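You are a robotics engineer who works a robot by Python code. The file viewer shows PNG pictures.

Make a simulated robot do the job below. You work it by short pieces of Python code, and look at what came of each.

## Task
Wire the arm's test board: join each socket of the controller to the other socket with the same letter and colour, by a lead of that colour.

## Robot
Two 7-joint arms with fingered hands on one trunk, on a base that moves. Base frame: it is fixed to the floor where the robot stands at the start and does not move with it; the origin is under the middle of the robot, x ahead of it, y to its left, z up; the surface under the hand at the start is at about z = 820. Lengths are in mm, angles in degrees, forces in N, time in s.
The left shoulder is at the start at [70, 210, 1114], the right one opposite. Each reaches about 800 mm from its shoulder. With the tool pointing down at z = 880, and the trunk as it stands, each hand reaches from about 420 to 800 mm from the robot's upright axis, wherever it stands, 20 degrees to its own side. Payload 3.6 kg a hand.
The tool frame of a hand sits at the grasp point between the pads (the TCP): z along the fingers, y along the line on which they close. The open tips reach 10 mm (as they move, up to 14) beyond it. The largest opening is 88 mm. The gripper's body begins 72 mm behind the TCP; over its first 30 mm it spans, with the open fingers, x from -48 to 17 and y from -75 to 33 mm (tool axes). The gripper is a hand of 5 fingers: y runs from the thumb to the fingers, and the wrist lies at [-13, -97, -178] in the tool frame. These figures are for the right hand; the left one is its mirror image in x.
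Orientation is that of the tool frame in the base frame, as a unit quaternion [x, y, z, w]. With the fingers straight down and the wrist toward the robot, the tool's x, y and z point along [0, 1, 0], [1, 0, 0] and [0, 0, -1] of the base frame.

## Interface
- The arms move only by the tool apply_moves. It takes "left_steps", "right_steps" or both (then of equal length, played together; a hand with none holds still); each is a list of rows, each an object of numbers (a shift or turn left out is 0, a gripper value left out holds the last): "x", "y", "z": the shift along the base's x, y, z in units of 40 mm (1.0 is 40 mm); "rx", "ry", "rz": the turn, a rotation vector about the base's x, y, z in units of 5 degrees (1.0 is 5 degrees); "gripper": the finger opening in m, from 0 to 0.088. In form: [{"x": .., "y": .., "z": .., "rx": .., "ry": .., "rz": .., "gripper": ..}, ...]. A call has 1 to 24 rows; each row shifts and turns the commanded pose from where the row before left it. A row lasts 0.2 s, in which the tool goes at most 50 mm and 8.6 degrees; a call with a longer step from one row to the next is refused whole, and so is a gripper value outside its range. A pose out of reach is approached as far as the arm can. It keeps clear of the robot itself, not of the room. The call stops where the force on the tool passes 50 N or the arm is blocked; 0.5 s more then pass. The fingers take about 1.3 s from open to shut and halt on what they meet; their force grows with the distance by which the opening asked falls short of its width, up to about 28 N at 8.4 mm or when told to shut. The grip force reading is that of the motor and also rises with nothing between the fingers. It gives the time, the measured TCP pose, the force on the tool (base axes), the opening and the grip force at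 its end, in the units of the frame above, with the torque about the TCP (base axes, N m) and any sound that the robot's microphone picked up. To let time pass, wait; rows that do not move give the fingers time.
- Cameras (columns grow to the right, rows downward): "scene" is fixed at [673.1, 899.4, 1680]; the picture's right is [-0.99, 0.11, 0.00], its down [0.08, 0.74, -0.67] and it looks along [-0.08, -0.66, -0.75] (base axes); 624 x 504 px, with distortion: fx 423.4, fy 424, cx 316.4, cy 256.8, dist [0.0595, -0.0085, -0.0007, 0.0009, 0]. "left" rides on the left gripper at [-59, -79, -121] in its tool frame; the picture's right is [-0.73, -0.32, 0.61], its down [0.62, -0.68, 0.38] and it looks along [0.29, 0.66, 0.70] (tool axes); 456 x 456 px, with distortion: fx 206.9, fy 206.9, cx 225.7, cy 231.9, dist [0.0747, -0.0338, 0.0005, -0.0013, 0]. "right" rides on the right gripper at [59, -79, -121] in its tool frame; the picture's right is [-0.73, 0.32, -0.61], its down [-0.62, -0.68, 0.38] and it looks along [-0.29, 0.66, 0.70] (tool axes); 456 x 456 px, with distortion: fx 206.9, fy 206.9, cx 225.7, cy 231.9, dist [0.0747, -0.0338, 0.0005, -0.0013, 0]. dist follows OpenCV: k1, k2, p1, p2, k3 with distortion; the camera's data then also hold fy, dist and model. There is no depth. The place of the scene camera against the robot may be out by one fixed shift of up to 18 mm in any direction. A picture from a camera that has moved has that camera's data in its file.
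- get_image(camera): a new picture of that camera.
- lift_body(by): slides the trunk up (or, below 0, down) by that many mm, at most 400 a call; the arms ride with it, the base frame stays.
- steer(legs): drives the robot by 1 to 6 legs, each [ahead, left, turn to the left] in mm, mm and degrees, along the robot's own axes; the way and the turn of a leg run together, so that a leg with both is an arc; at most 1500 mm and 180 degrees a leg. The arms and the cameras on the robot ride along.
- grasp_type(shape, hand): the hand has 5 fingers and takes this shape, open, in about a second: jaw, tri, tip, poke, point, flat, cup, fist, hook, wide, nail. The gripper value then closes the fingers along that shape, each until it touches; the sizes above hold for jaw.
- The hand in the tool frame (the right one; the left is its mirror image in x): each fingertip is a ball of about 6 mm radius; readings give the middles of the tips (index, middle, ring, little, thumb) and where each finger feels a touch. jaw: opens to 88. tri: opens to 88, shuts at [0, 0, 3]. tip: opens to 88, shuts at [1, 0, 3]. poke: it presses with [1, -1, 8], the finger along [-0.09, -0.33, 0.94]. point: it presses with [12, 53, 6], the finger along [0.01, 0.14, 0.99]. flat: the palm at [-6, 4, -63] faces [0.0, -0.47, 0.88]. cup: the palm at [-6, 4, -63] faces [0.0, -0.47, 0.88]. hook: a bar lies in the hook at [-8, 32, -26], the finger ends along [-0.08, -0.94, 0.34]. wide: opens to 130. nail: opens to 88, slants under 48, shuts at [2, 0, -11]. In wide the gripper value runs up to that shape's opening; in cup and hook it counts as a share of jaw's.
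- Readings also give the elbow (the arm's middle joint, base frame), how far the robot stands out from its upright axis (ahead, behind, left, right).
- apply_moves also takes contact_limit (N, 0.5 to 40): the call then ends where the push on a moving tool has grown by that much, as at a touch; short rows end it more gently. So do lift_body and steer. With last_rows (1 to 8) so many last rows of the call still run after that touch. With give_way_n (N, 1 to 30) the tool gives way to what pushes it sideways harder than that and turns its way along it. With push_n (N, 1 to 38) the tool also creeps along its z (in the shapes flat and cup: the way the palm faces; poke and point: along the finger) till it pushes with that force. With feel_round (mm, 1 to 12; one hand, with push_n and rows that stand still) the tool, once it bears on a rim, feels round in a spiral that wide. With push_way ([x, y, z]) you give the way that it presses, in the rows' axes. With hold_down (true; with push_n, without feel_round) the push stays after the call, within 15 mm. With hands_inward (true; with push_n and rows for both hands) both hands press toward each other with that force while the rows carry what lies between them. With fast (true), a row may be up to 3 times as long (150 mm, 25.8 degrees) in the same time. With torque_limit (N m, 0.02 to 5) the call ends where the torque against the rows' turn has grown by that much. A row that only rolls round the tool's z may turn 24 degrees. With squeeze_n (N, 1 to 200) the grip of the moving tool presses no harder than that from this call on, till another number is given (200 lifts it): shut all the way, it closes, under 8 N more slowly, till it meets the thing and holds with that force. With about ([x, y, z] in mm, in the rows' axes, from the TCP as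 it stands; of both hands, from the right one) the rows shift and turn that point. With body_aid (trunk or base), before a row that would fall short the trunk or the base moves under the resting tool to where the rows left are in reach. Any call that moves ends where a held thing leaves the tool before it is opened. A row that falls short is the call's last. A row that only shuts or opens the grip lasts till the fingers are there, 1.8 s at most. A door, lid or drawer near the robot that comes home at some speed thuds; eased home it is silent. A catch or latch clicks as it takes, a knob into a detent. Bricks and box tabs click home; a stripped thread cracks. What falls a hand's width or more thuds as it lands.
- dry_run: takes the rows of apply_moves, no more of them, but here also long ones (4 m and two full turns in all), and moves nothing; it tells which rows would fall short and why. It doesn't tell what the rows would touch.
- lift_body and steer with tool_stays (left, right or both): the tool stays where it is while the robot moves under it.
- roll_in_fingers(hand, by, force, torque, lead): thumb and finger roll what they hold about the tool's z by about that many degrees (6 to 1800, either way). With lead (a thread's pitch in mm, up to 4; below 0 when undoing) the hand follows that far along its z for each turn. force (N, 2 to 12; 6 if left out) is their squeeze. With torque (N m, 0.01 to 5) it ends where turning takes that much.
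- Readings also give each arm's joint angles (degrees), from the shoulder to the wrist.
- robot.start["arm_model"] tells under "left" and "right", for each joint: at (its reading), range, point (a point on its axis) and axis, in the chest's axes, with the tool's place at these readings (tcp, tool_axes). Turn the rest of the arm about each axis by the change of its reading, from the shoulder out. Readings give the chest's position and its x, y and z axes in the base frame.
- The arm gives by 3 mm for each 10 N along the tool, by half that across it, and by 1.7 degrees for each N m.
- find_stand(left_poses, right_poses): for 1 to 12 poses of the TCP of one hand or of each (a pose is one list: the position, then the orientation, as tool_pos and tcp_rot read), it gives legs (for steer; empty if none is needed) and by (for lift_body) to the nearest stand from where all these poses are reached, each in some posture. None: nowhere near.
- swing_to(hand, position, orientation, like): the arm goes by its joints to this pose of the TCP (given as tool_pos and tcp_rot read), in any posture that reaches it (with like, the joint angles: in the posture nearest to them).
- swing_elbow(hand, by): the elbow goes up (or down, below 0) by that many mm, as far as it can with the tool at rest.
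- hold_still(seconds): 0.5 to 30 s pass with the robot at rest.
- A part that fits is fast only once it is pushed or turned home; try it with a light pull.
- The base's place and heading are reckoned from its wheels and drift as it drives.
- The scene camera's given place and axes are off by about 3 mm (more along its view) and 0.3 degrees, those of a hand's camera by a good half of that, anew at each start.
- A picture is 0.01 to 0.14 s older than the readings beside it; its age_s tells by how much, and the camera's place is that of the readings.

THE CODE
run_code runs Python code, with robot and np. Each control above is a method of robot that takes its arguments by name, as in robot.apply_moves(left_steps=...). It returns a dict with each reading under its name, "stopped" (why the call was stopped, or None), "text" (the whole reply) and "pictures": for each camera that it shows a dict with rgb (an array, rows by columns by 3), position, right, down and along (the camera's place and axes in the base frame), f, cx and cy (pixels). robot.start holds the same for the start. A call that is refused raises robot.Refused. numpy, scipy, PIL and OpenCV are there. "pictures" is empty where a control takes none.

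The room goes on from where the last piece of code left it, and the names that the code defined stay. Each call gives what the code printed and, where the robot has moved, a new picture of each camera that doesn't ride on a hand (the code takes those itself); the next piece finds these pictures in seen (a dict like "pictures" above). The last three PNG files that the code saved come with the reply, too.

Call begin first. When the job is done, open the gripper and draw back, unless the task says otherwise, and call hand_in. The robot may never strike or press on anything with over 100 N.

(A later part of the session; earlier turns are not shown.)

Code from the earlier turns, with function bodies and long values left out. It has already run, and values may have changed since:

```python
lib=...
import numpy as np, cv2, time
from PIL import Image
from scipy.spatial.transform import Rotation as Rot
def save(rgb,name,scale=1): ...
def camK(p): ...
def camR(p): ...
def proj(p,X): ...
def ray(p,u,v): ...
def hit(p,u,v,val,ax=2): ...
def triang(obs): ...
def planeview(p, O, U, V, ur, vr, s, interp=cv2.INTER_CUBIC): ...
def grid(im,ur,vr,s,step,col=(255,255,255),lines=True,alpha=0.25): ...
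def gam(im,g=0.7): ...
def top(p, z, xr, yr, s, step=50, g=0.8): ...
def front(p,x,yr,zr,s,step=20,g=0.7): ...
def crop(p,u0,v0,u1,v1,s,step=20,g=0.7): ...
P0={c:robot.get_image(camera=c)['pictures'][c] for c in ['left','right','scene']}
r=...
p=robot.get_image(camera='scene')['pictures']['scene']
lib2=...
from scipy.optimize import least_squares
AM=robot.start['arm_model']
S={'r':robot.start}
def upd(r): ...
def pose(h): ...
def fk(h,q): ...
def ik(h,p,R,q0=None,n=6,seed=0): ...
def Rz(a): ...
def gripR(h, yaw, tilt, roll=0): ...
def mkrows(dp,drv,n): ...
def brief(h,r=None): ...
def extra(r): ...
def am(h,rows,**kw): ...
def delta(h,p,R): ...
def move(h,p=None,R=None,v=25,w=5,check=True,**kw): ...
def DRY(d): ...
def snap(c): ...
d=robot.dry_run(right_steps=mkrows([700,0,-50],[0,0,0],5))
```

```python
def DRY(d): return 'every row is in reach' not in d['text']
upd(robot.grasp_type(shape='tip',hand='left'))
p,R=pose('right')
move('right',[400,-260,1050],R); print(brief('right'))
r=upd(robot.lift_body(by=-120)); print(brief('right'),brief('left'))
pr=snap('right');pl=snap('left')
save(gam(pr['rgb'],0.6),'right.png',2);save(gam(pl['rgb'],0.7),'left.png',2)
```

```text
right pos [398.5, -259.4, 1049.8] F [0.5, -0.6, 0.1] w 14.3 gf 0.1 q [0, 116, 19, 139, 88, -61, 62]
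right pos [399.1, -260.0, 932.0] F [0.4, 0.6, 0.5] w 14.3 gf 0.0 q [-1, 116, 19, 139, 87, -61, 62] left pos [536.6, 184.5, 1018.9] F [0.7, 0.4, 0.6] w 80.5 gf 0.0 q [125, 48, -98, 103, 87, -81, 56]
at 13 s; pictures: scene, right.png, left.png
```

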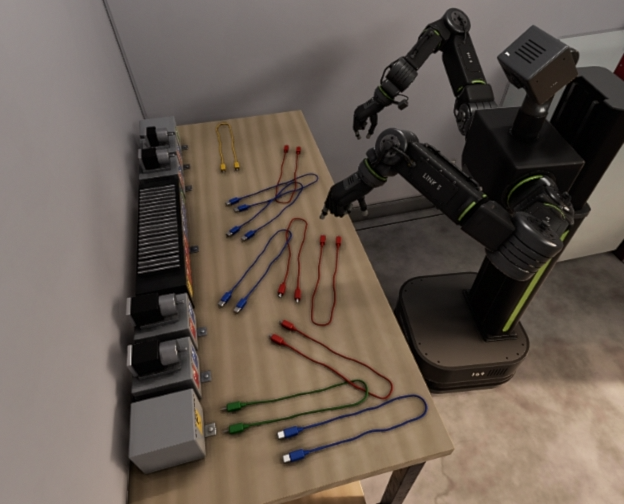

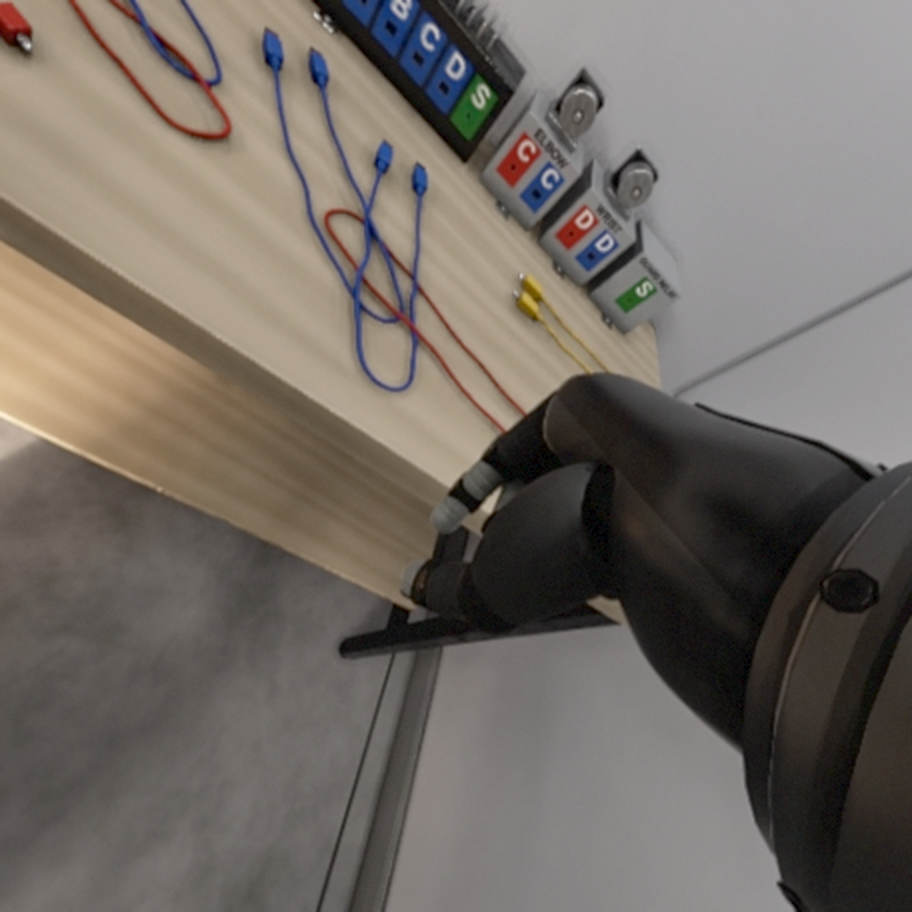

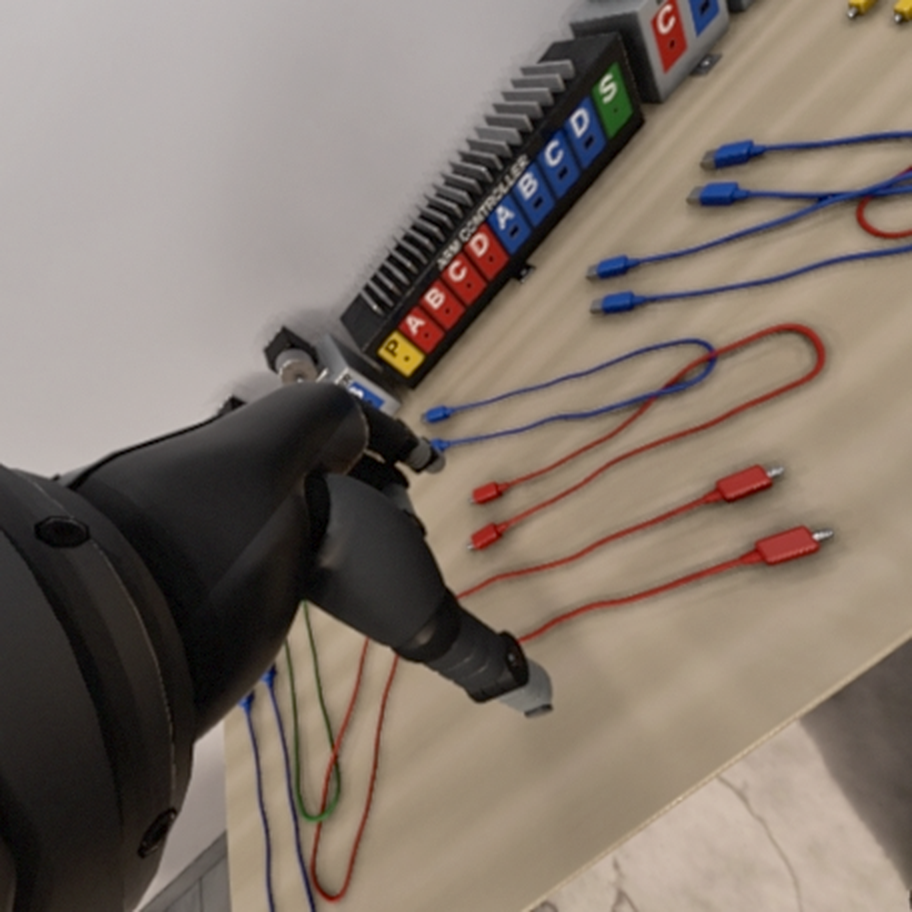

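```python
TH=7.9
RT=Rz(TH)
def toT(p): return RT.T@np.asarray(p,float)
for z in [100,150,200,250,300,350]:
    print(z,toT(hit(pr,0,207,z)).round(),toT(hit(pr,200,302,z)).round(),toT(hit(P0['scene'],360,480,z)).round(),toT(hit(P0['scene'],365.5,503,z)).round())
print('edge',toT(hit(pr,0,98,820)).round(),toT(hit(pr,220,243,820)).round(),toT(hit(pl,455,317,820)),toT(hit(pl,270,452,820)))
print('leg foot',toT(hit(pr,172,325,0)))
print('corners',toT([383,655,820]),toT([563,-635,820]))
print('sock P',triang([(P0['right'],79,48.5),(pl,203,179)]))
print('sock S',triang([(pr,234.5,57.5),(pl,307,55)]))
print('base in scene', [hit(P0['scene'],u,v,200).round() for u,v in [(398,305),(410,280),(425,360),(525,365),(530,340)]])
# wall at right
print('wall',toT(hit(pr,175,455,0)),toT(hit(P0['scene'],360,228,0)),toT(hit(P0['scene'],470,205,0)))
```

```text
100 [636. 112. 100.] [ 635. -728.  100.] [548. 443. 100.] [552. 511. 100.]
150 [618.  94. 150.] [ 617. -703.  150.] [556. 454. 150.] [560. 520. 150.]
200 [600.  75. 200.] [ 599. -677.  200.] [563. 466. 200.] [567. 529. 200.]
250 [582.  56. 250.] [ 581. -652.  250.] [571. 477. 250.] [575. 538. 250.]
300 [563.  38. 300.] [ 563. -626.  300.] [579. 488. 300.] [582. 547. 300.]
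350 [545.  19. 350.] [ 545. -601.  350.] [586. 499. 350.] [590. 556. 350.]
edge [471. -85. 820.] [ 468. -364.  820.] [471.94267714   8.53164188 820.        ] [470.91459061 267.67277293 820.        ]
leg foot [ 513.1651218  -669.77328771    0.        ]
corners [469.39130207 596.14243729 820.        ] [ 470.37954107 -706.35478858  820.        ]
sock P (array([910.29665685, 234.70282586, 862.61891947]), [array([-0.12,  0.64]), array([-0.49, -0.29])])
sock S (array([ 955.69248017, -103.52210206,  863.23820449]), [array([-0.55,  0.34]), array([-0.1 , -0.85])])
base in scene [array([ 211., -103.,  200.]), array([ 125., -229.,  200.]), array([171., 158., 200.]), array([-194.,  217.,  200.]), array([-261.,  116.,  200.])]
wall [  94.51768598 -873.35755182    0.        ] [ 124.40390888 -805.00434472    0.        ] [-563.31893444 -826.24107034    0.        ]
at 13 s; pictures: none, as the robot has not moved
```

```python
import itertools,time
t0=time.time()
h='right'
for tilt in [0,20]:
  for dz in [0,100]:
    print('tilt',tilt,'dz',dz)
    for psi in [20,40,60,80]:
      s=''
      for x,y in [(500,0),(600,0),(700,0),(500,-200),(600,-200),(700,-200),(400,-400),(500,-400),(600,-400),(400,-600)]:
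          o=ik(h,np.array([x,y,850-1114-dz]),gripR(h,psi,tilt),q0=[30,40,0,80,0,-50,60],n=1)[0]
          s+=' (%d,%d):%s'%(x,y,'%d'%o[1] if o[0]<1 else 'X')
      print(psi,s)
print(time.time()-t0)
```

```text
tilt 0 dz 0
20  (500,0):X (600,0):0 (700,0):X (500,-200):X (600,-200):6 (700,-200):1 (400,-400):14 (500,-400):3 (600,-400):8 (400,-600):5
40  (500,0):X (600,0):5 (700,0):X (500,-200):7 (600,-200):9 (700,-200):8 (400,-400):12 (500,-400):6 (600,-400):7 (400,-600):13
60  (500,0):X (600,0):8 (700,0):X (500,-200):8 (600,-200):12 (700,-200):4 (400,-400):9 (500,-400):7 (600,-400):7 (400,-600):19
80  (500,0):10 (600,0):9 (700,0):18 (500,-200):8 (600,-200):6 (700,-200):12 (400,-400):15 (500,-400):21 (600,-400):18 (400,-600):22
tilt 0 dz 100
20  (500,0):X (600,0):X (700,0):X (500,-200):X (600,-200):X (700,-200):X (400,-400):0 (500,-400):6 (600,-400):9 (400,-600):19
40  (500,0):X (600,0):X (700,0):X (500,-200):X (600,-200):2 (700,-200):14 (400,-400):2 (500,-400):3 (600,-400):5 (400,-600):29
60  (500,0):X (600,0):8 (700,0):X (500,-200):3 (600,-200):11 (700,-200):19 (400,-400):18 (500,-400):14 (600,-400):15 (400,-600):36
80  (500,0):0 (600,0):5 (700,0):X (500,-200):4 (600,-200):10 (700,-200):25 (400,-400):24 (500,-400):23 (600,-400):24 (400,-600):54
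tilt 20 dz 0
20  (500,0):X (600,0):X (700,0):X (500,-200):X (600,-200):X (700,-200):8 (400,-400):0 (500,-400):2 (600,-400):5 (400,-600):16
40  (500,0):X (600,0):7 (700,0):8 (500,-200):4 (600,-200):7 (700,-200):7 (400,-400):10 (500,-400):13 (600,-400):9 (400,-600):22
60  (500,0):8 (600,0):12 (700,0):15 (500,-200):5 (600,-200):5 (700,-200):17 (400,-400):15 (500,-400):26 (600,-400):20 (400,-600):24
80  (500,0):15 (600,0):10 (700,0):26 (500,-200):9 (600,-200):13 (700,-200):23 (400,-400):23 (500,-400):30 (600,-400):23 (400,-600):21
tilt 20 dz 100
20  (500,0):X (600,0):X (700,0):X (500,-200):1 (600,-200):4 (700,-200):8 (400,-400):5 (500,-400):4 (600,-400):6 (400,-600):22
40  (500,0):0 (600,0):2 (700,0):4 (500,-200):4 (600,-200):1 (700,-200):17 (400,-400):20 (500,-400):18 (600,-400):20 (400,-600):33
60  (500,0):4 (600,0):5 (700,0):21 (500,-200):9 (600,-200):15 (700,-200):28 (400,-400):25 (500,-400):28 (600,-400):30 (400,-600):37
80  (500,0):9 (600,0):20 (700,0):26 (500,-200):20 (600,-200):24 (700,-200):36 (400,-400):32 (500,-400):32 (600,-400):31 (400,-600):37
24.132071256637573
at 13 s; pictures: none, as the robot has not moved
```

```python
lib3=r'''
def _rod(a,th):
    K=np.array([[0,-a[2],a[1]],[a[2],0,-a[0]],[-a[1],a[0],0]])
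    return np.eye(3)+np.sin(th)[:,None,None]*K+(1-np.cos(th))[:,None,None]*(K@K)
def fkb(h,Q):
    m=AM[h];N=len(Q);R=np.tile(np.eye(3),(N,1,1));t=np.zeros((N,3));pts=[];axs=[]
    for i in range(7):
        a=np.array(m['axis'][i]);a=a/np.linalg.norm(a);p=np.array(m['point'][i])
        pw=R@p+t;pts.append(pw);axs.append(R@a)
        R=R@_rod(a,np.radians(Q[:,i]-m['at'][i])); t=pw-R@p
    return R@np.array(m['tcp'])+t,R@np.array(m['tool_axes']).T,np.stack(pts,1),np.stack(axs,1)
def ikb(h,Pp,RR,Q0,it=60):
    rg=np.array(AM[h]['range']);mid=rg.mean(1)
    Q=np.array(Q0,float).copy()
    for k in range(it):
        p,R,pts,axs=fkb(h,Q)
        e=np.concatenate([(Pp-p)/300,Rot.from_matrix(RR@R.transpose(0,2,1)).as_rotvec()],1)
        J=np.concatenate([np.cross(axs,p[:,None]-pts)/300,axs],2).transpose(0,2,1)
        Jp=J.transpose(0,2,1)@np.linalg.inv(J@J.transpose(0,2,1)+1e-3*np.eye(6))
        g=np.exp(-(Q-rg[:,0])/12)-np.exp(-(rg[:,1]-Q)/12)
        g=g*(0.25 if k<it-8 else 0)
        dq=(Jp@e[...,None])[...,0]+g-(Jp@J@g[...,None])[...,0]
        n=np.abs(dq).max(1,keepdims=True); dq=dq*np.minimum(1,0.3/np.maximum(n,1e-9))
        Q=np.clip(Q+np.degrees(dq),rg[:,0],rg[:,1])
    p,R,pts,axs=fkb(h,Q)
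    err=np.linalg.norm(Pp-p,axis=1)+3*np.degrees(np.linalg.norm(Rot.from_matrix(RR@R.transpose(0,2,1)).as_rotvec(),axis=1))
    mg=np.minimum(Q-rg[:,0],rg[:,1]-Q).min(1)
    return Q,err,mg,pts
SEEDS={'right':[[30,40,0,80,0,-50,60],[60,0,40,50,-60,-60,80],[0,110,20,80,80,-60,110],[100,30,-130,70,70,-60,130],[20,60,-20,70,0,-40,-60]]}
SEEDS['left']=SEEDS['right']
def best_ik(h,Pp,RR,seeds=None):
    seeds=seeds or SEEDS[h]; N=len(Pp);ns=len(seeds)
    Q,err,mg,pts=ikb(h,np.repeat(Pp,ns,0),np.repeat(RR,ns,0),np.tile(seeds,(N,1)))
    sc=np.where(err<2,mg,-err).reshape(N,ns); i=sc.argmax(1)
    return Q.reshape(N,ns,7)[np.arange(N),i],sc.max(1),pts.reshape(N,ns,7,3)[np.arange(N),i]
'''
open('lib3.py','w').write(lib3);exec(lib3)
t0=time.time()
h='right'
for tilt in [20]:
  for cz in [1014,1114,1214]:
    print('tilt',tilt,'chest z',cz,' cols v offs', list(range(-100,-800,-100)))
    for hd in [-20,0,20,40,60]:
        Pp=[];RR=[]
        for v in range(-100,-800,-100):
            Pp.append(Rz(-hd)@np.array([680,v,863-cz]));RR.append(gripR(h,-hd,tilt))
        Q,sc,pts=best_ik(h,np.array(Pp),np.array(RR))
        print(hd,sc.round().astype(int),Q[sc.argmax()].round().astype(int),pts[sc.argmax(),3].round())
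print(time.time()-t0)
```

```text
tilt 20 chest z 1014  cols v offs [-100, -200, -300, -400, -500, -600, -700]
-20 [-146  -60  -16  -22  -44  -80 -129] [ 88 -22   7   6 -46 -77 101] [354. -99.  19.]
0 [-15   1   4   7  20 -16 -76] [ 84  -1  71  46 -90 -61  58] [ 374. -230.  -24.]
20 [-13   1  10  19  29  24 -43] [ 89  12  86  69 -91 -52  36] [ 361. -303.   -3.]
40 [  6  13  26  34  32  29 -46] [ 94  19  91  91 -89 -47  24] [ 346. -340.   21.]
60 [ 24  35  36  32  24   9 -97] [ 97  32  89 102 -87 -45  19] [ 309. -399.   30.]
tilt 20 chest z 1114  cols v offs [-100, -200, -300, -400, -500, -600, -700]
-20 [-155  -82  -22  -27  -53  -86 -137] [  83  -17 -116   10   71  -70  114] [350. -96. -46.]
0 [ -2   4   8  12  22 -26 -85] [ 69   3  57  41 -73 -59  66] [ 359. -249.  -93.]
20 [  0   1   8  20  29  28 -60] [ 71  13  82  67 -75 -52  41] [ 345. -308.  -93.]
40 [  2  12  26  33  30  30 -49] [ 75  19  96  89 -73 -48  27] [ 337. -338.  -75.]
60 [  24   37   35   31   32   -9 -112] [ 79  15 101 106 -80 -44  35] [ 349. -319.  -60.]
tilt 20 chest z 1214  cols v offs [-100, -200, -300, -400, -500, -600, -700]
-20 [-206  -84  -46  -54  -75 -111 -161] [  73  -17 -120    7   68  -62  120] [337. -97. -98.]
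0 [ -10    8   12   19   -3  -50 -109] [ 55  -4  40  42 -66 -60  83] [ 332. -208. -157.]
20 [  3   7  14  24  29  -5 -77] [ 52  17  72  55 -60 -52  56] [ 297. -328. -168.]
40 [  6  14  26  31  35  12 -87] [  62   95 -112   62   63  -42  134] [  62. -518.   -9.]
60 [  24   34   31   27   39  -35 -120] [ -11   93 -108   53   15    8 -119] [  56. -518.  -11.]
0.9093470573425293
at 13 s; pictures: none, as the robot has not moved
```

```python
r=upd(robot.lift_body(by=120))
r=upd(robot.steer(legs=[[0,0,53]]));print(r['text'])
pr=snap('right');pl=snap('left')
save(gam(pr['rgb'],0.7),'right.png',2);save(gam(pl['rgb'],0.7),'left.png',2)
```

```text
time: 20.2
left_tool_pos: [176.8, 538.6, 1139.7]
left_tcp_rot: [0.317, 0.948, -0.002, 0.0]
left_ft_force: [-0.3, -0.1, -0.7]
left_ft_torque: [0.01, 0.02, -0.01]
left_gripper_width: 80.7
left_finger_force: 0.0
left_shape: tip
left_fingertips: [[0.4, 47.7, 1.9], [7.7, -2.9, -39.8], [21.1, -4.5, -47.4], [30.5, -7.4, -52.2], [0.2, -49.5, 0.9]]
left_joint angles: [125.1, 47.4, -98.0, 102.5, 86.7, -81.1, 55.4]
left_elbow: [-173.4, 459.3, 1240.9]
right_tool_pos: [447.5, 161.8, 1049.5]
right_tcp_rot: [0.317, 0.948, -0.001, 0.0]
right_ft_force: [-0.1, 0.4, 0.3]
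right_ft_torque: [0.03, -0.01, -0.01]
right_gripper_width: 14.3
right_finger_force: 0.0
right_shape: tip
right_fingertips: [[0.6, 12.4, 3.2], [-7.1, -3.3, -40.2], [-20.5, -5.6, -46.5], [-30.9, -6.9, -51.9], [-0.6, -14.9, 3.4]]
right_joint angles: [-0.4, 115.7, 19.0, 139.0, 87.9, -61.1, 62.0]
right_elbow: [442.8, -214.5, 1254.6]
trunk travel left (down, up): [-650.0, 290.0]
robot x, y, heading: [-1.3, -1.1, 52.9]
stands out: [592.0, 267.0, 485.0, 560.0]
chest position: [1.6, 1.4, 1113.8]
chest axes: [[0.6018, 0.7986, -0.0021], [-0.7986, 0.6018, 0.0006], [0.0017, 0.0013, 1.0]]
at 21 s; pictures: scene, right.png, left.png
```

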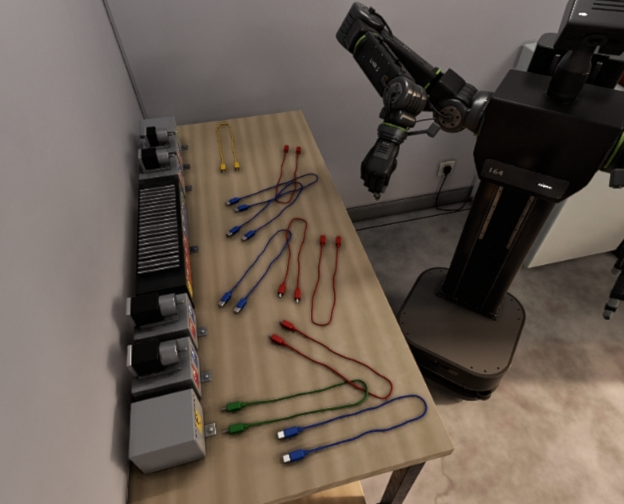

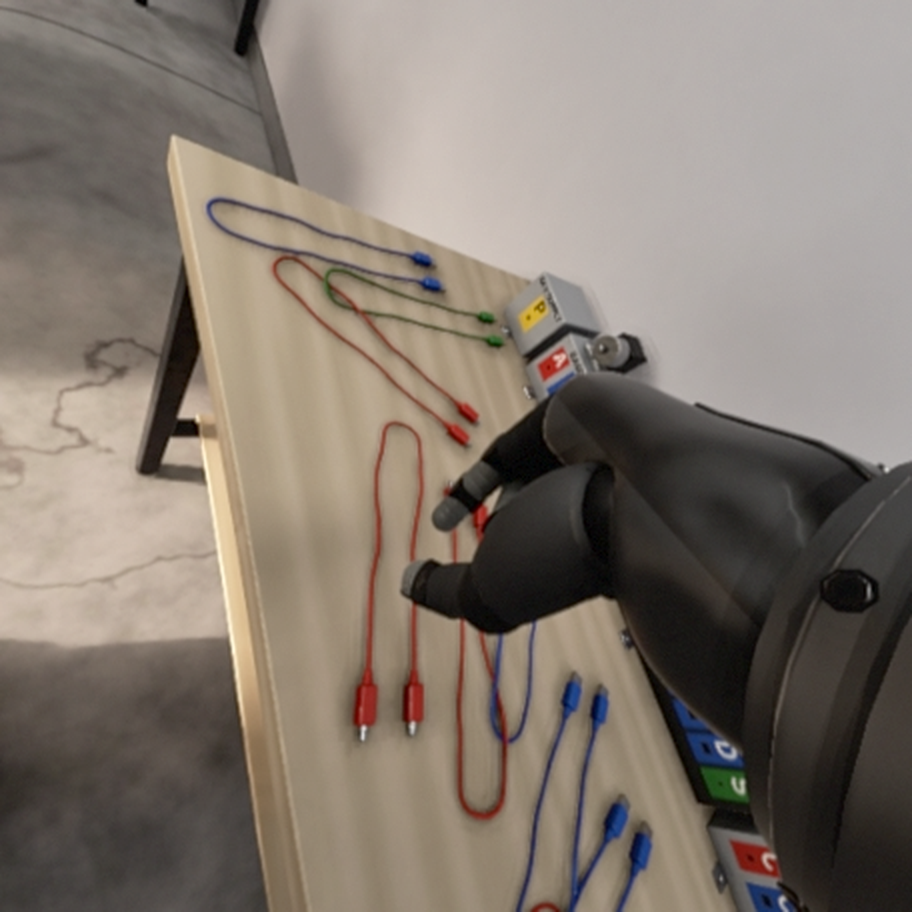

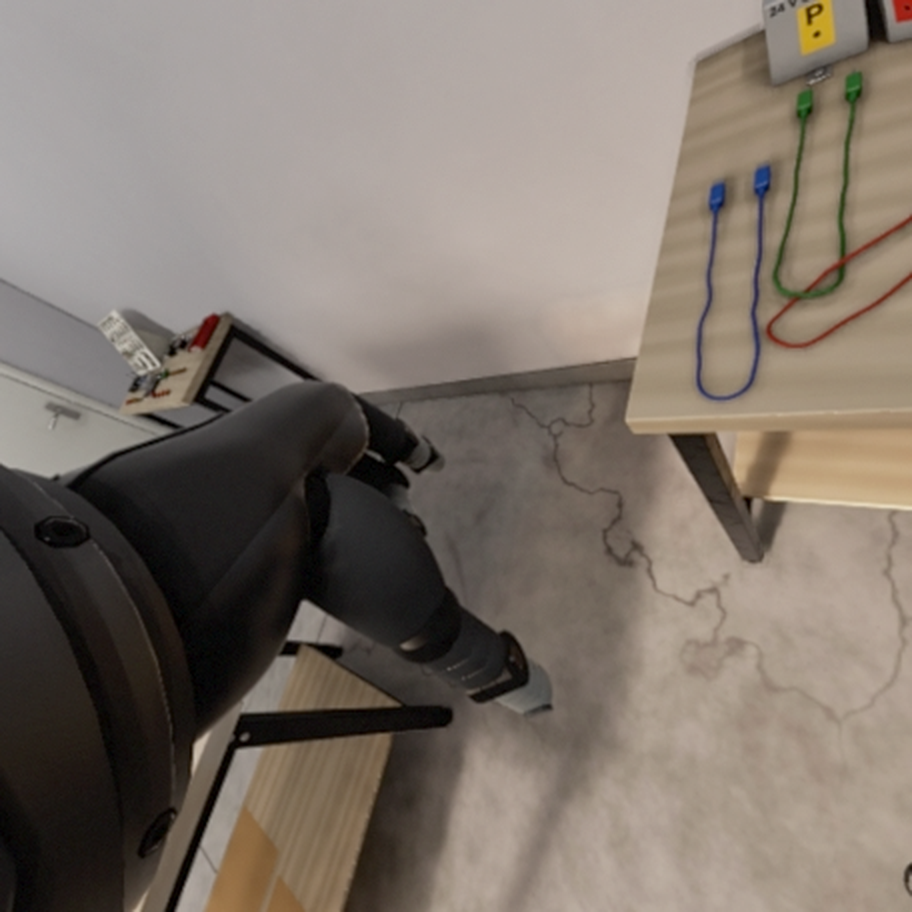

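```python
print('bench foot',toT(hit(pl,225,358,0)).round(),toT(hit(pl,169,326,0)).round())
for z in [750,850,950]: print('bench top',toT(hit(pl,118,350,z)).round(),toT(hit(pl,70,455,z)).round())
print('shelf',toT(hit(pl,197,367,250)).round(),toT(hit(pl,172,455,250)).round())
print('table foot',toT(hit(pl,378,279,0)).round(),toT(hit(pr,73,236,0)).round())
print('far bench',toT(hit(pr,120,27,0)).round())
ps=seen['scene']
save(top(ps,230,(-450,450),(-450,450),1),'scene.png')
```

```text
bench foot [-167. 1294.    0.] [-179. 1931.    0.]
bench top [-101. 1276.  750.] [-476. 1319.  750.]
bench top [ -36. 1106.  850.] [-337. 1142.  850.]
bench top [ 30. 937. 950.] [-198.  964.  950.]
shelf [-199. 1285.  250.] [-590. 1280.  250.]
table foot [501. 545.   0.] [507. 542.   0.]
far bench [1003. 2455.    0.]
at 21 s; pictures: scene.png
```

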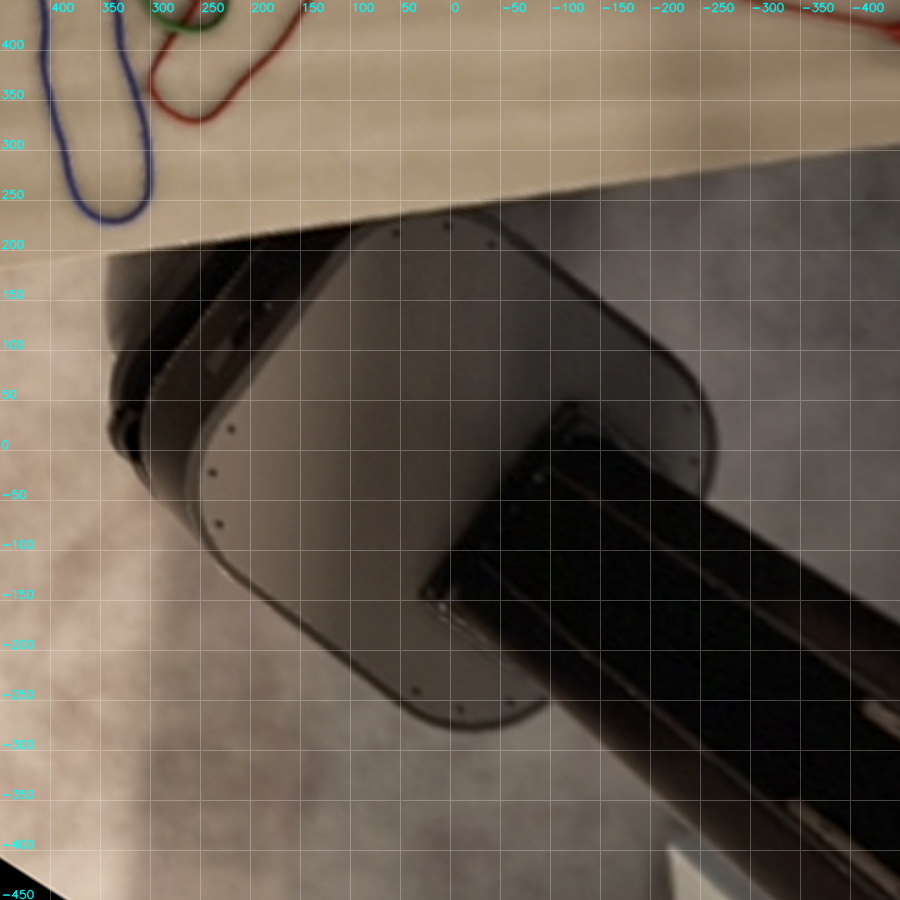

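```python
def fromT(p): return RT@np.asarray(p,float)
def base_T():
    x,y,hd=S['r']['robot x, y, heading']; t=toT([x,y,0]); return np.round([t[0],t[1],hd-TH],1)
def drive(u,v,hd=None,**kw):
    x,y,h0=S['r']['robot x, y, heading']
    d=Rz(-h0)@(fromT([u,v,0])-np.array([x,y,0]))
    legs=[]
    if np.linalg.norm(d)>3: legs.append([float(d[0]),float(d[1]),0])
    if hd is not None and abs(hd+TH-h0)>0.5: legs.append([0,0,float(hd+TH-h0)])
    if not legs: return S['r']
    r=upd(robot.steer(legs=legs,**kw))
    print('base',base_T(),r['stopped'],extra(r))
    return r
drive(200,200)
def GT(h,yaw,tilt,roll=0): return gripR(h,yaw+TH,tilt,roll)
for P in [[780,-50,1000],[880,-100,863],[880,-234,863],[880,107,863]]:
    dp,drv=delta('right',fromT(P),GT('right',0,20))
    print(P,robot.dry_run(right_steps=mkrows(dp,drv,20))['text'])
```

```text
base [202.8 201.   45.3] None []
[780, -50, 1000] right hand would fall short: row 3, 4, 5, 6, 7, 8, 9, 10, 11, 12, 14 (row 3: joint 4 at its end (1 is at the shoulder); short by 10.0 mm and 3.0 degrees; another posture of the arm reaches the last pose; with body_aid the robot looks for a place from which the rows are in reach)
right fingertips at the last pose, as now bent (base frame): [[783.0, 47.0, 996.0], [760.0, 60.0, 1034.0], [744.0, 60.0, 1036.0], [733.0, 60.0, 1037.0], [780.0, 75.0, 996.0]]
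[880, -100, 863] right hand would fall short: row 3, 4, 5, 6, 7 (row 3: joint 4 at its end (1 is at the shoulder); short by 13.0 mm and 3.0 degrees; another posture of the arm reaches the last pose; with body_aid the robot looks for a place from which the rows are in reach)
right fingertips at the last pose, as now bent (base frame): [[889.0, 11.0, 858.0], [866.0, 24.0, 896.0], [850.0, 24.0, 898.0], [839.0, 24.0, 899.0], [886.0, 39.0, 858.0]]
[880, -234, 863] right hand would fall short: row 3, 4, 5, 6, 7, 8, 9 (row 3: joint 4 at its end (1 is at the shoulder); short by 30.0 mm and 7.0 degrees; another posture of the arm reaches the last pose; with body_aid the robot looks for a place from which the rows are in reach)
right fingertips at the last pose, as now bent (base frame): [[907.0, -121.0, 858.0], [884.0, -108.0, 896.0], [868.0, -108.0, 898.0], [857.0, -108.0, 899.0], [904.0, -93.0, 858.0]]
[880, 107, 863] every row is in reach
right fingertips at the last pose, as now bent (base frame): [[861.0, 217.0, 858.0], [838.0, 230.0, 896.0], [822.0, 230.0, 898.0], [811.0, 230.0, 899.0], [858.0, 245.0, 858.0]]
at 25 s; pictures: scene
```

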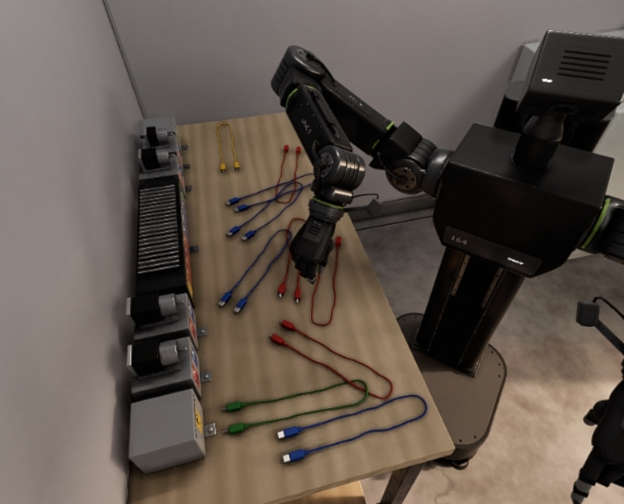

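```python
def chest():
    r=S['r']; return np.array(r['chest position']),np.array(r['chest axes']).T
def sols(h,P,R,n=60):
    c,C=chest(); rg=np.array(AM[h]['range'])
    Q0=np.random.RandomState(0).uniform(rg[:,0],rg[:,1],(n,7))
    Q,err,mg,pts=ikb(h,np.tile(C.T@(P-c),(n,1)),np.tile(C.T@R,(n,1,1)),Q0,it=100)
    out=[]
    for i in np.argsort(-mg):
        if err[i]<2 and all(np.abs(Q[i]-o[0]).max()>15 for o in out): out.append((Q[i],mg[i],toT(c+C@pts[i,3]),toT(c+C@pts[i,5])))
    return out
for P in [[780,-150,1000],[905,-150,863]]:
  print(P)
  for o in sols('right',fromT(P),GT('right',0,20)): print(o[0].round(),round(o[1]),o[2].round(),o[3].round())
```

```text
[780, -150, 1000]
[123.  12.  94. 120. -92. -26.  -1.] 24 [ 637.  208. 1276.] [ 707.  -53. 1163.]
[ 147.   16.  103.  120.   24.    4. -128.] 23 [ 591.  137. 1353.] [ 707.  -53. 1163.]
[150.  16. 104. 120. -23.   4. -83.] 20 [ 584.  125. 1360.] [ 707.  -53. 1163.]
[152.  17. 105. 120. 129.  -6. 124.] 18 [ 578.  114. 1365.] [ 707.  -53. 1163.]
[ 34. 141. -66. 120.  75. -66. 144.] 6 [ 465. -133. 1307.] [ 707.  -53. 1163.]
[  33.  142.  -66.  120. -105.   65.  -36.] 5 [ 467. -129. 1311.] [ 707.  -53. 1163.]
[905, -150, 863]
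[ 84.  21. 103.  88. -85. -38.  31.] 43 [ 688.  195. 1083.] [ 832.  -53. 1026.]
[ 107.   29.  117.   88. -115.  -16.   40.] 30 [ 694.  156. 1177.] [ 832.  -53. 1026.]
[   2.  113.  -52.   88. -109.   55.  -30.] 26 [ 614.  -96. 1216.] [ 832.  -53. 1026.]
[  74.   20.   96.   88.  103.   48. -147.] 25 [ 680.  196. 1038.] [ 832.  -53. 1026.]
[  9. 111. -55.  88.  69. -58. 148.] 23 [ 608. -107. 1206.] [ 832.  -53. 1026.]
[122.  36. 125.  88. -24.   9. -66.] 22 [ 686.  103. 1225.] [ 832.  -53. 1026.]
[126.  39. 127.  88. 130. -12. 135.] 20 [ 681.   85. 1235.] [ 832.  -53. 1026.]
[-30. 127. -47.  88. -90.  33. -25.] 20 [ 652.  -10. 1252.] [ 832.  -53. 1026.]
[-16. 120. -47.  88.  80. -44. 153.] 19 [ 633.  -57. 1240.] [ 832.  -53. 1026.]
[ 30. 107. -66.  88.  62. -65. 145.] 16 [ 595. -130. 1178.] [ 832.  -53. 1026.]
[-51. 139. -52.  88. -60.  14. -37.] 8 [ 678.   73. 1240.] [ 832.  -53. 1026.]
at 25 s; pictures: none, as the robot has not moved
```

```python
def path_rows(h,wps,v=25,w=5):
    p0,R0=pose(h); rows=[]
    for p,R in wps:
        p=p0 if p is None else np.asarray(p,float); R=R0 if R is None else R
        dp=p-p0; drv=np.degrees(Rot.from_matrix(R@R0.T).as_rotvec())
        n=int(max(1,np.ceil(np.linalg.norm(dp)/v),np.ceil(np.linalg.norm(drv)/w)))
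        rows+=mkrows(dp,drv,n); p0,R0=p,R
    return rows
def dry(h,wps):
    v,w=25,5
    while True:
        rows=path_rows(h,wps,v,w)
        if len(rows)<=24: break
        v*=1.2;w*=1.2
    t=robot.dry_run(**{h+'_steps':rows})['text'].split('\n')[0]
    return t
def go(h,wps,v=25,w=5,check=True,**kw):
    if check:
        t=dry(h,wps)
        if 'every row is in reach' not in t: raise RuntimeError(t)
    rows=path_rows(h,wps,v,w)
    for i in range(0,len(rows),24):
        r=am(h,rows[i:i+24],**kw)
        ex=extra(r)
        if ex: print(ex)
        if r['stopped']: print('stopped:',r['stopped']); break
    return r
def tp(h): return toT(pose(h)[0]).round(1)
r=upd(robot.lift_body(by=60))
wps=[(fromT([800,100,1000]),GT('right',70,10)),(fromT([810,-50,950]),GT('right',0,25))]
print(dry('right',wps))
go('right',wps);print(brief('right'),tp('right'))
pr=snap('right');save(gam(pr['rgb'],0.7),'right.png',2)
```

```text
every row is in reach
right pos [809.3, 62.7, 950.2] F [-0.5, -0.1, -0.2] w 14.3 gf 0.1 q [26, 118, -60, 124, 57, -78, 173] [810.2 -49.1 950.2]
at 36 s; pictures: scene, right.png
```

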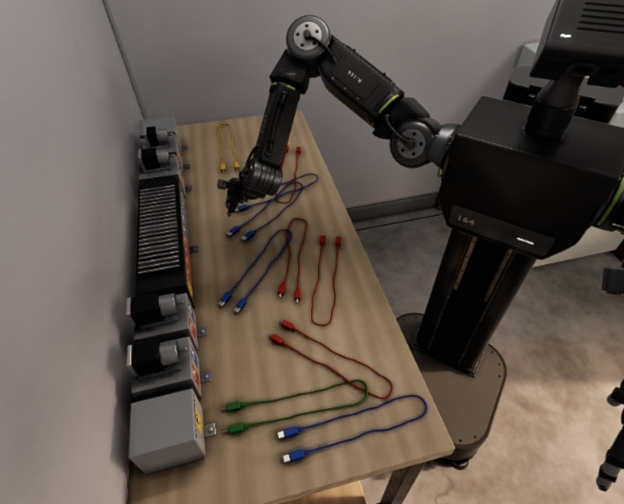

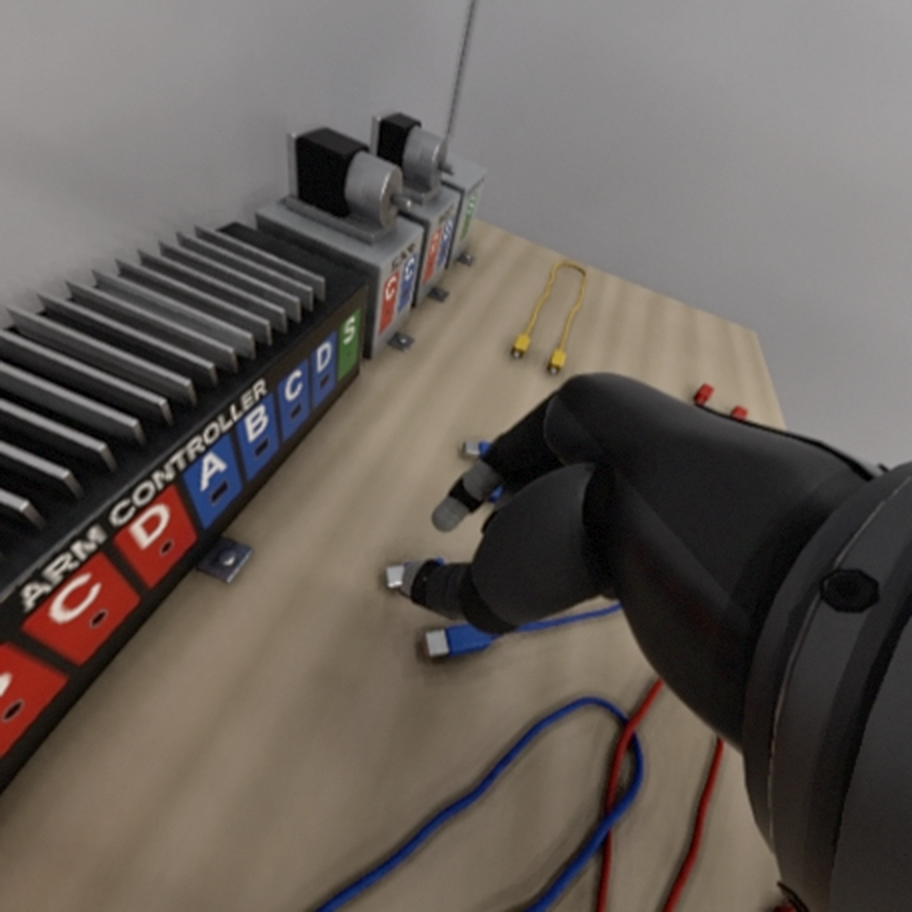

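```python
h='right'
BR={'out':[9,111,-55,88,69,-58,148],'outflip':[2,113,-52,88,-109,55,-30],'in':[84,21,103,88,-85,-38,31]}
offs=list(range(-100,-701,-100))
for name,sd in BR.items():
  for cz in [1114,1214]:
    for hd in [45,60,75]:
        res=[]
        for (u,z,tl,yw) in [(905,863,20,0),(830,900,20,0),(750,828,20,0),(700,828,20,90)]:
            Pp=[Rz(-hd)@np.array([u-200,v,z-cz]) for v in offs];RR=[gripR(h,yw-hd,tl)]*len(offs)
            Q,sc,pts=best_ik(h,np.array(Pp),np.array(RR),[sd])
            res.append(' '.join('%3d'%max(s,-1) for s in sc))
        print('%-8s'%name,cz,hd,' | '.join(res))
```

```text
out      1114 45  -1   7  16  29  38  16  -1 |  -1   0  11  21  22  30  -1 |  -1  -1   2  15  18  27  24 |   2  11   6   9  13  -1  -1
out      1114 60   0   8  17  28  25  -1  -1 |  -1   3  11  12  21  17  -1 |  -1  -1   6   5   8  -1  -1 |   3  -1   3   4   0  -1  -1
out      1114 75   3  10  22  13  12  -1  -1 |  -1   4   5  13  -1  -1  -1 |  -1  -1  -1  -1  -1  -1  -1 |  -1  -1  -1  -1  -1  -1  -1
out      1214 45  -1  -1  14  23  43  -1  -1 |  -1  -1   6  16  23  38  -1 |  -1  -1   0  12  12  14  -1 |  15  12  11  10   9  -1  -1
out      1214 60   0   3  10  16  -1  -1  -1 |  -1   0  11  18  14  -1  -1 |  -1  -1   8   7   6   4  -1 |   5  -1  -1   0   7  -1  -1
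out      1214 75   0   9  13  -1  -1  -1  -1 |  -1   4   7   7  -1  -1  -1 |  -1   0  -1  -1  -1  -1  -1 |  -1  -1  -1  -1  -1  -1  -1
outflip  1114 45  14  20  27  32  37  16  -1 |  11  16  18  19  21  31  -1 |  12  14  17  22  24  32  24 |   2   7  11  21   9  -1  -1
outflip  1114 60  21  24  24  28  25  -1  -1 |  14  13  11  15  22  17  -1 |  11  11  18  16  15  -1  -1 |  -1  -1  11   2  -1  -1  -1
outflip  1114 75  21  21  26  12  12  -1  -1 |   9   8  14  13  -1  -1  -1 |   9  14  14   5  -1  -1  -1 |  -1  -1  -1  -1  -1  -1  -1
outflip  1214 45   0  -1  16  34  49  -1  -1 |  -1  20  27  32  36  41  -1 |  -1  -1  21  18  14   4  -1 |  -1   7  11   4  -1  -1  -1
outflip  1214 60  19  28  40  44  39  -1  -1 |  22  27  27  30  19  25  -1 |  14  21  16   7   6  -1  -1 |  -1  -1   0  -1  -1  -1  -1
outflip  1214 75  33  37  41  36  -1  -1  -1 |  26  26  27   3  -1  -1  -1 |  21  18   2  -1  -1  -1  -1 |  -1  -1  -1  -1  -1  -1  -1
in       1114 45  11  22  36  42  41  16  -1 |   5  16  30  40  43  41  -1 |   3  14  17  28  34  32  32 |   2  11  15   8  -1  -1  -1
in       1114 60  29  42  41  40  35  -1  -1 |  20  24  31  42  39  40  -1 |  11  11  19  32  36  41  -1 |   3   8   0  -1  -1  -1  -1
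in       1114 75  41  41  41  41  30  -1  -1 |  21  26  36  37  38  -1  -1 |   9  14  25  38  41  24  -1 |   2  -1  -1  -1  -1  -1  -1
in       1214 45  14  24  37  36  33  -1  -1 |   8  19  32  33  31  21  -1 |   5  14  25  26  23  24  -1 |  -1  17  19  12  -1  -1  -1
in       1214 60  30  34  30  23  27  -1  -1 |  23  30  30  27  31  31  -1 |  16  22  20  16  20  41  -1 |  16  17   1   1   4  -1  -1
in       1214 75  31  24  19  39  -1  -1  -1 |  28  27  27  37  42  -1  -1 |  20  16  13  38  39  -1  -1 |   6   9   0   3  -1  -1  -1
at 36 s; pictures: none, as the robot has not moved
```

```python
def topT(p,z,ur,vr,s,step=50,g=0.8):
    a=(max(vr),min(vr));b=(max(ur),min(ur))
    return grid(gam(planeview(p,[0,0,z],RT[:,1],RT[:,0],a,b,s),g),a,b,s,step)
def frontT(p,u,vr,zr,s,step=20,g=0.7):
    a=(max(vr),min(vr));b=(max(zr),min(zr))
    return grid(gam(planeview(p,RT[:,0]*u,RT[:,1],[0,0,1],a,b,s),g),a,b,s,step)
V1=pr
go('right',[(fromT([850,-170,900]),GT('right',45,25))]);print(brief('right'),tp('right'))
V2=snap('right');save(gam(V2['rgb'],0.7),'right.png',2)
save(frontT(V2,933,(-260,20),(815,925),5),'a.png')
```

```text
right pos [865.5, -50.9, 901.2] F [-0.1, 0.1, 0.0] w 14.3 gf 0.0 q [44, 123, -99, 100, 21, -16, 149] [ 850.3 -169.4  901.2]
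at 42 s; pictures: scene, right.png, a.png
```

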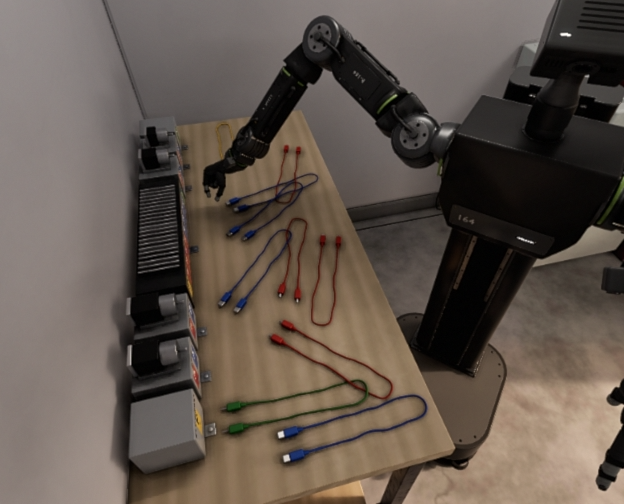

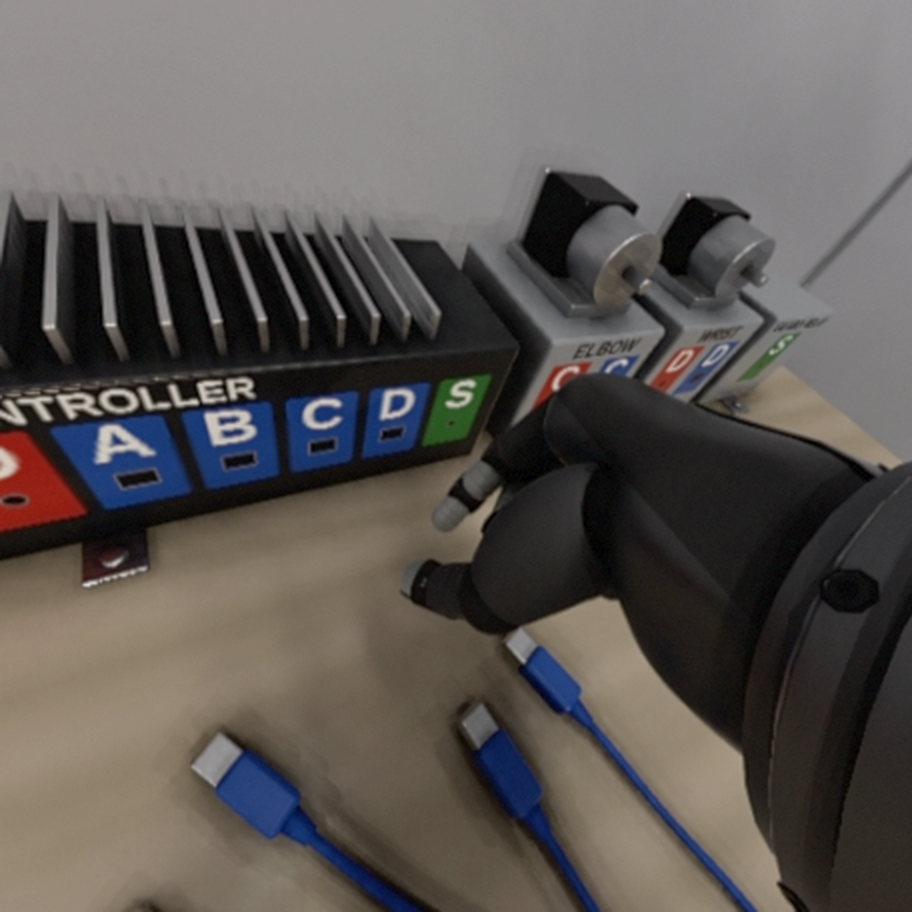

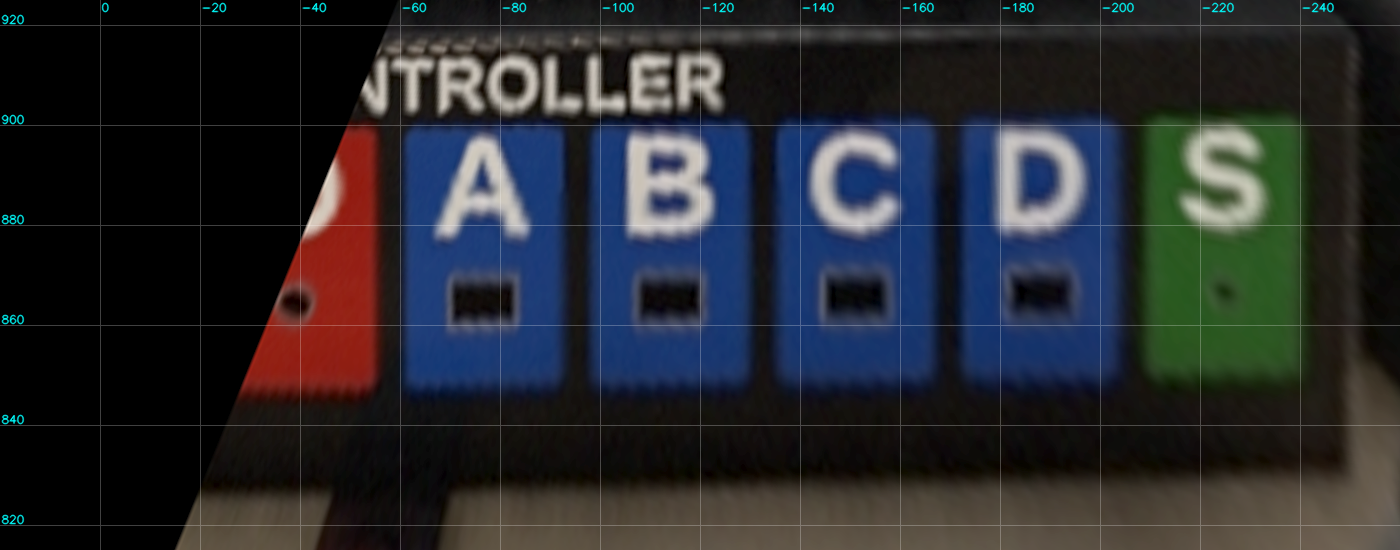

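```python
VS=[V1,V2]
plan=[([860,-220,880],45,25,0),([860,-240,880],20,25,0),([850,-190,880],0,25,0),([850,-240,900],30,0,0),([840,-200,880],60,40,0),([830,-230,890],80,10,-20),([800,-130,900],70,20,-20),([830,-80,900],60,25,0),([840,-300,900],45,25,15),([840,-380,900],40,25,0)]
for P,yw,tl,rl in plan:
    try:
        go('right',[(fromT(P),GT('right',yw,tl,rl))])
    except RuntimeError as e:
        print('skip',P,str(e)[:150]);continue
    upd(robot.hold_still(seconds=0.5))
    print(brief('right'),tp('right'))
    VS.append(snap('right'))
def sheet(ims,nc):
    hh=max(i.shape[0] for i in ims);ww=max(i.shape[1] for i in ims)
    nr=(len(ims)+nc-1)//nc; o=np.zeros((nr*hh,nc*ww,3),np.uint8)
    for k,i in enumerate(ims): o[k//nc*hh:k//nc*hh+i.shape[0],k%nc*ww:k%nc*ww+i.shape[1]]=i
    return o
save(sheet([gam(v['rgb'],0.7) for v in VS],4),'a.png')
save(sheet([frontT(v,933,(-400,20),(815,925),1.8) for v in VS],2),'b.png')
```

```text
right pos [881.4, -96.5, 879.0] F [0.04, 0.05, -0.22] w 14.3 gf 0.1 q [51, 119, -108, 87, 18, -8, 149] [ 859.8 -216.7  879. ]
right pos [884.0, -122.3, 881.4] F [-0.15, 0.21, 0.03] w 14.3 gf 0.0 q [44, 117, -101, 90, 40, -28, 150] [ 858.8 -242.6  881.4]
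right pos [868.4, -71.7, 878.0] F [0.03, 0.4, 0.02] w 14.3 gf 0.0 q [45, 113, -92, 99, 48, -56, 160] [ 850.3 -190.4  878. ]
right pos [875.4, -121.1, 902.3] F [-0.06, 0.52, 0.55] w 14.3 gf 0.0 q [38, 116, -88, 85, 71, -43, 100] [ 850.4 -240.3  902.3]
right pos [860.4, -83.2, 878.3] F [0.04, -0.04, 0.15] w 14.3 gf 0.0 q [64, 121, -123, 81, 57, 21, 103] [ 840.8 -200.7  878.3]
right pos [854.1, -112.3, 891.1] F [-0.19, -0.29, 0.07] w 14.3 gf 0.1 q [84, 134, -119, 89, 40, 2, 65] [ 830.6 -228.6  891.1]
right pos [808.4, -20.4, 902.8] F [0.08, 0.09, -0.27] w 14.3 gf 0.0 q [98, 147, -119, 114, 21, -20, 81] [ 797.9 -131.3  902.8]
right pos [833.1, 36.1, 898.6] F [0.04, 0.24, -0.09] w 14.3 gf 0.0 q [86, 130, -111, 112, 46, -32, 92] [830.2 -78.7 898.6]
right pos [873.4, -184.9, 897.3] F [0.06, 0.15, -0.04] w 14.3 gf 0.0 q [93, 123, -112, 56, 113, -44, 26] [ 839.7 -303.2  897.3]
right pos [883.1, -259.0, 902.7] F [0.13, 0.35, 0.32] w 14.3 gf 0.0 q [99, 125, -114, 50, 109, -31, 20] [ 839.1 -377.9  902.7]
at 72 s; pictures: scene, a.png, b.png
```

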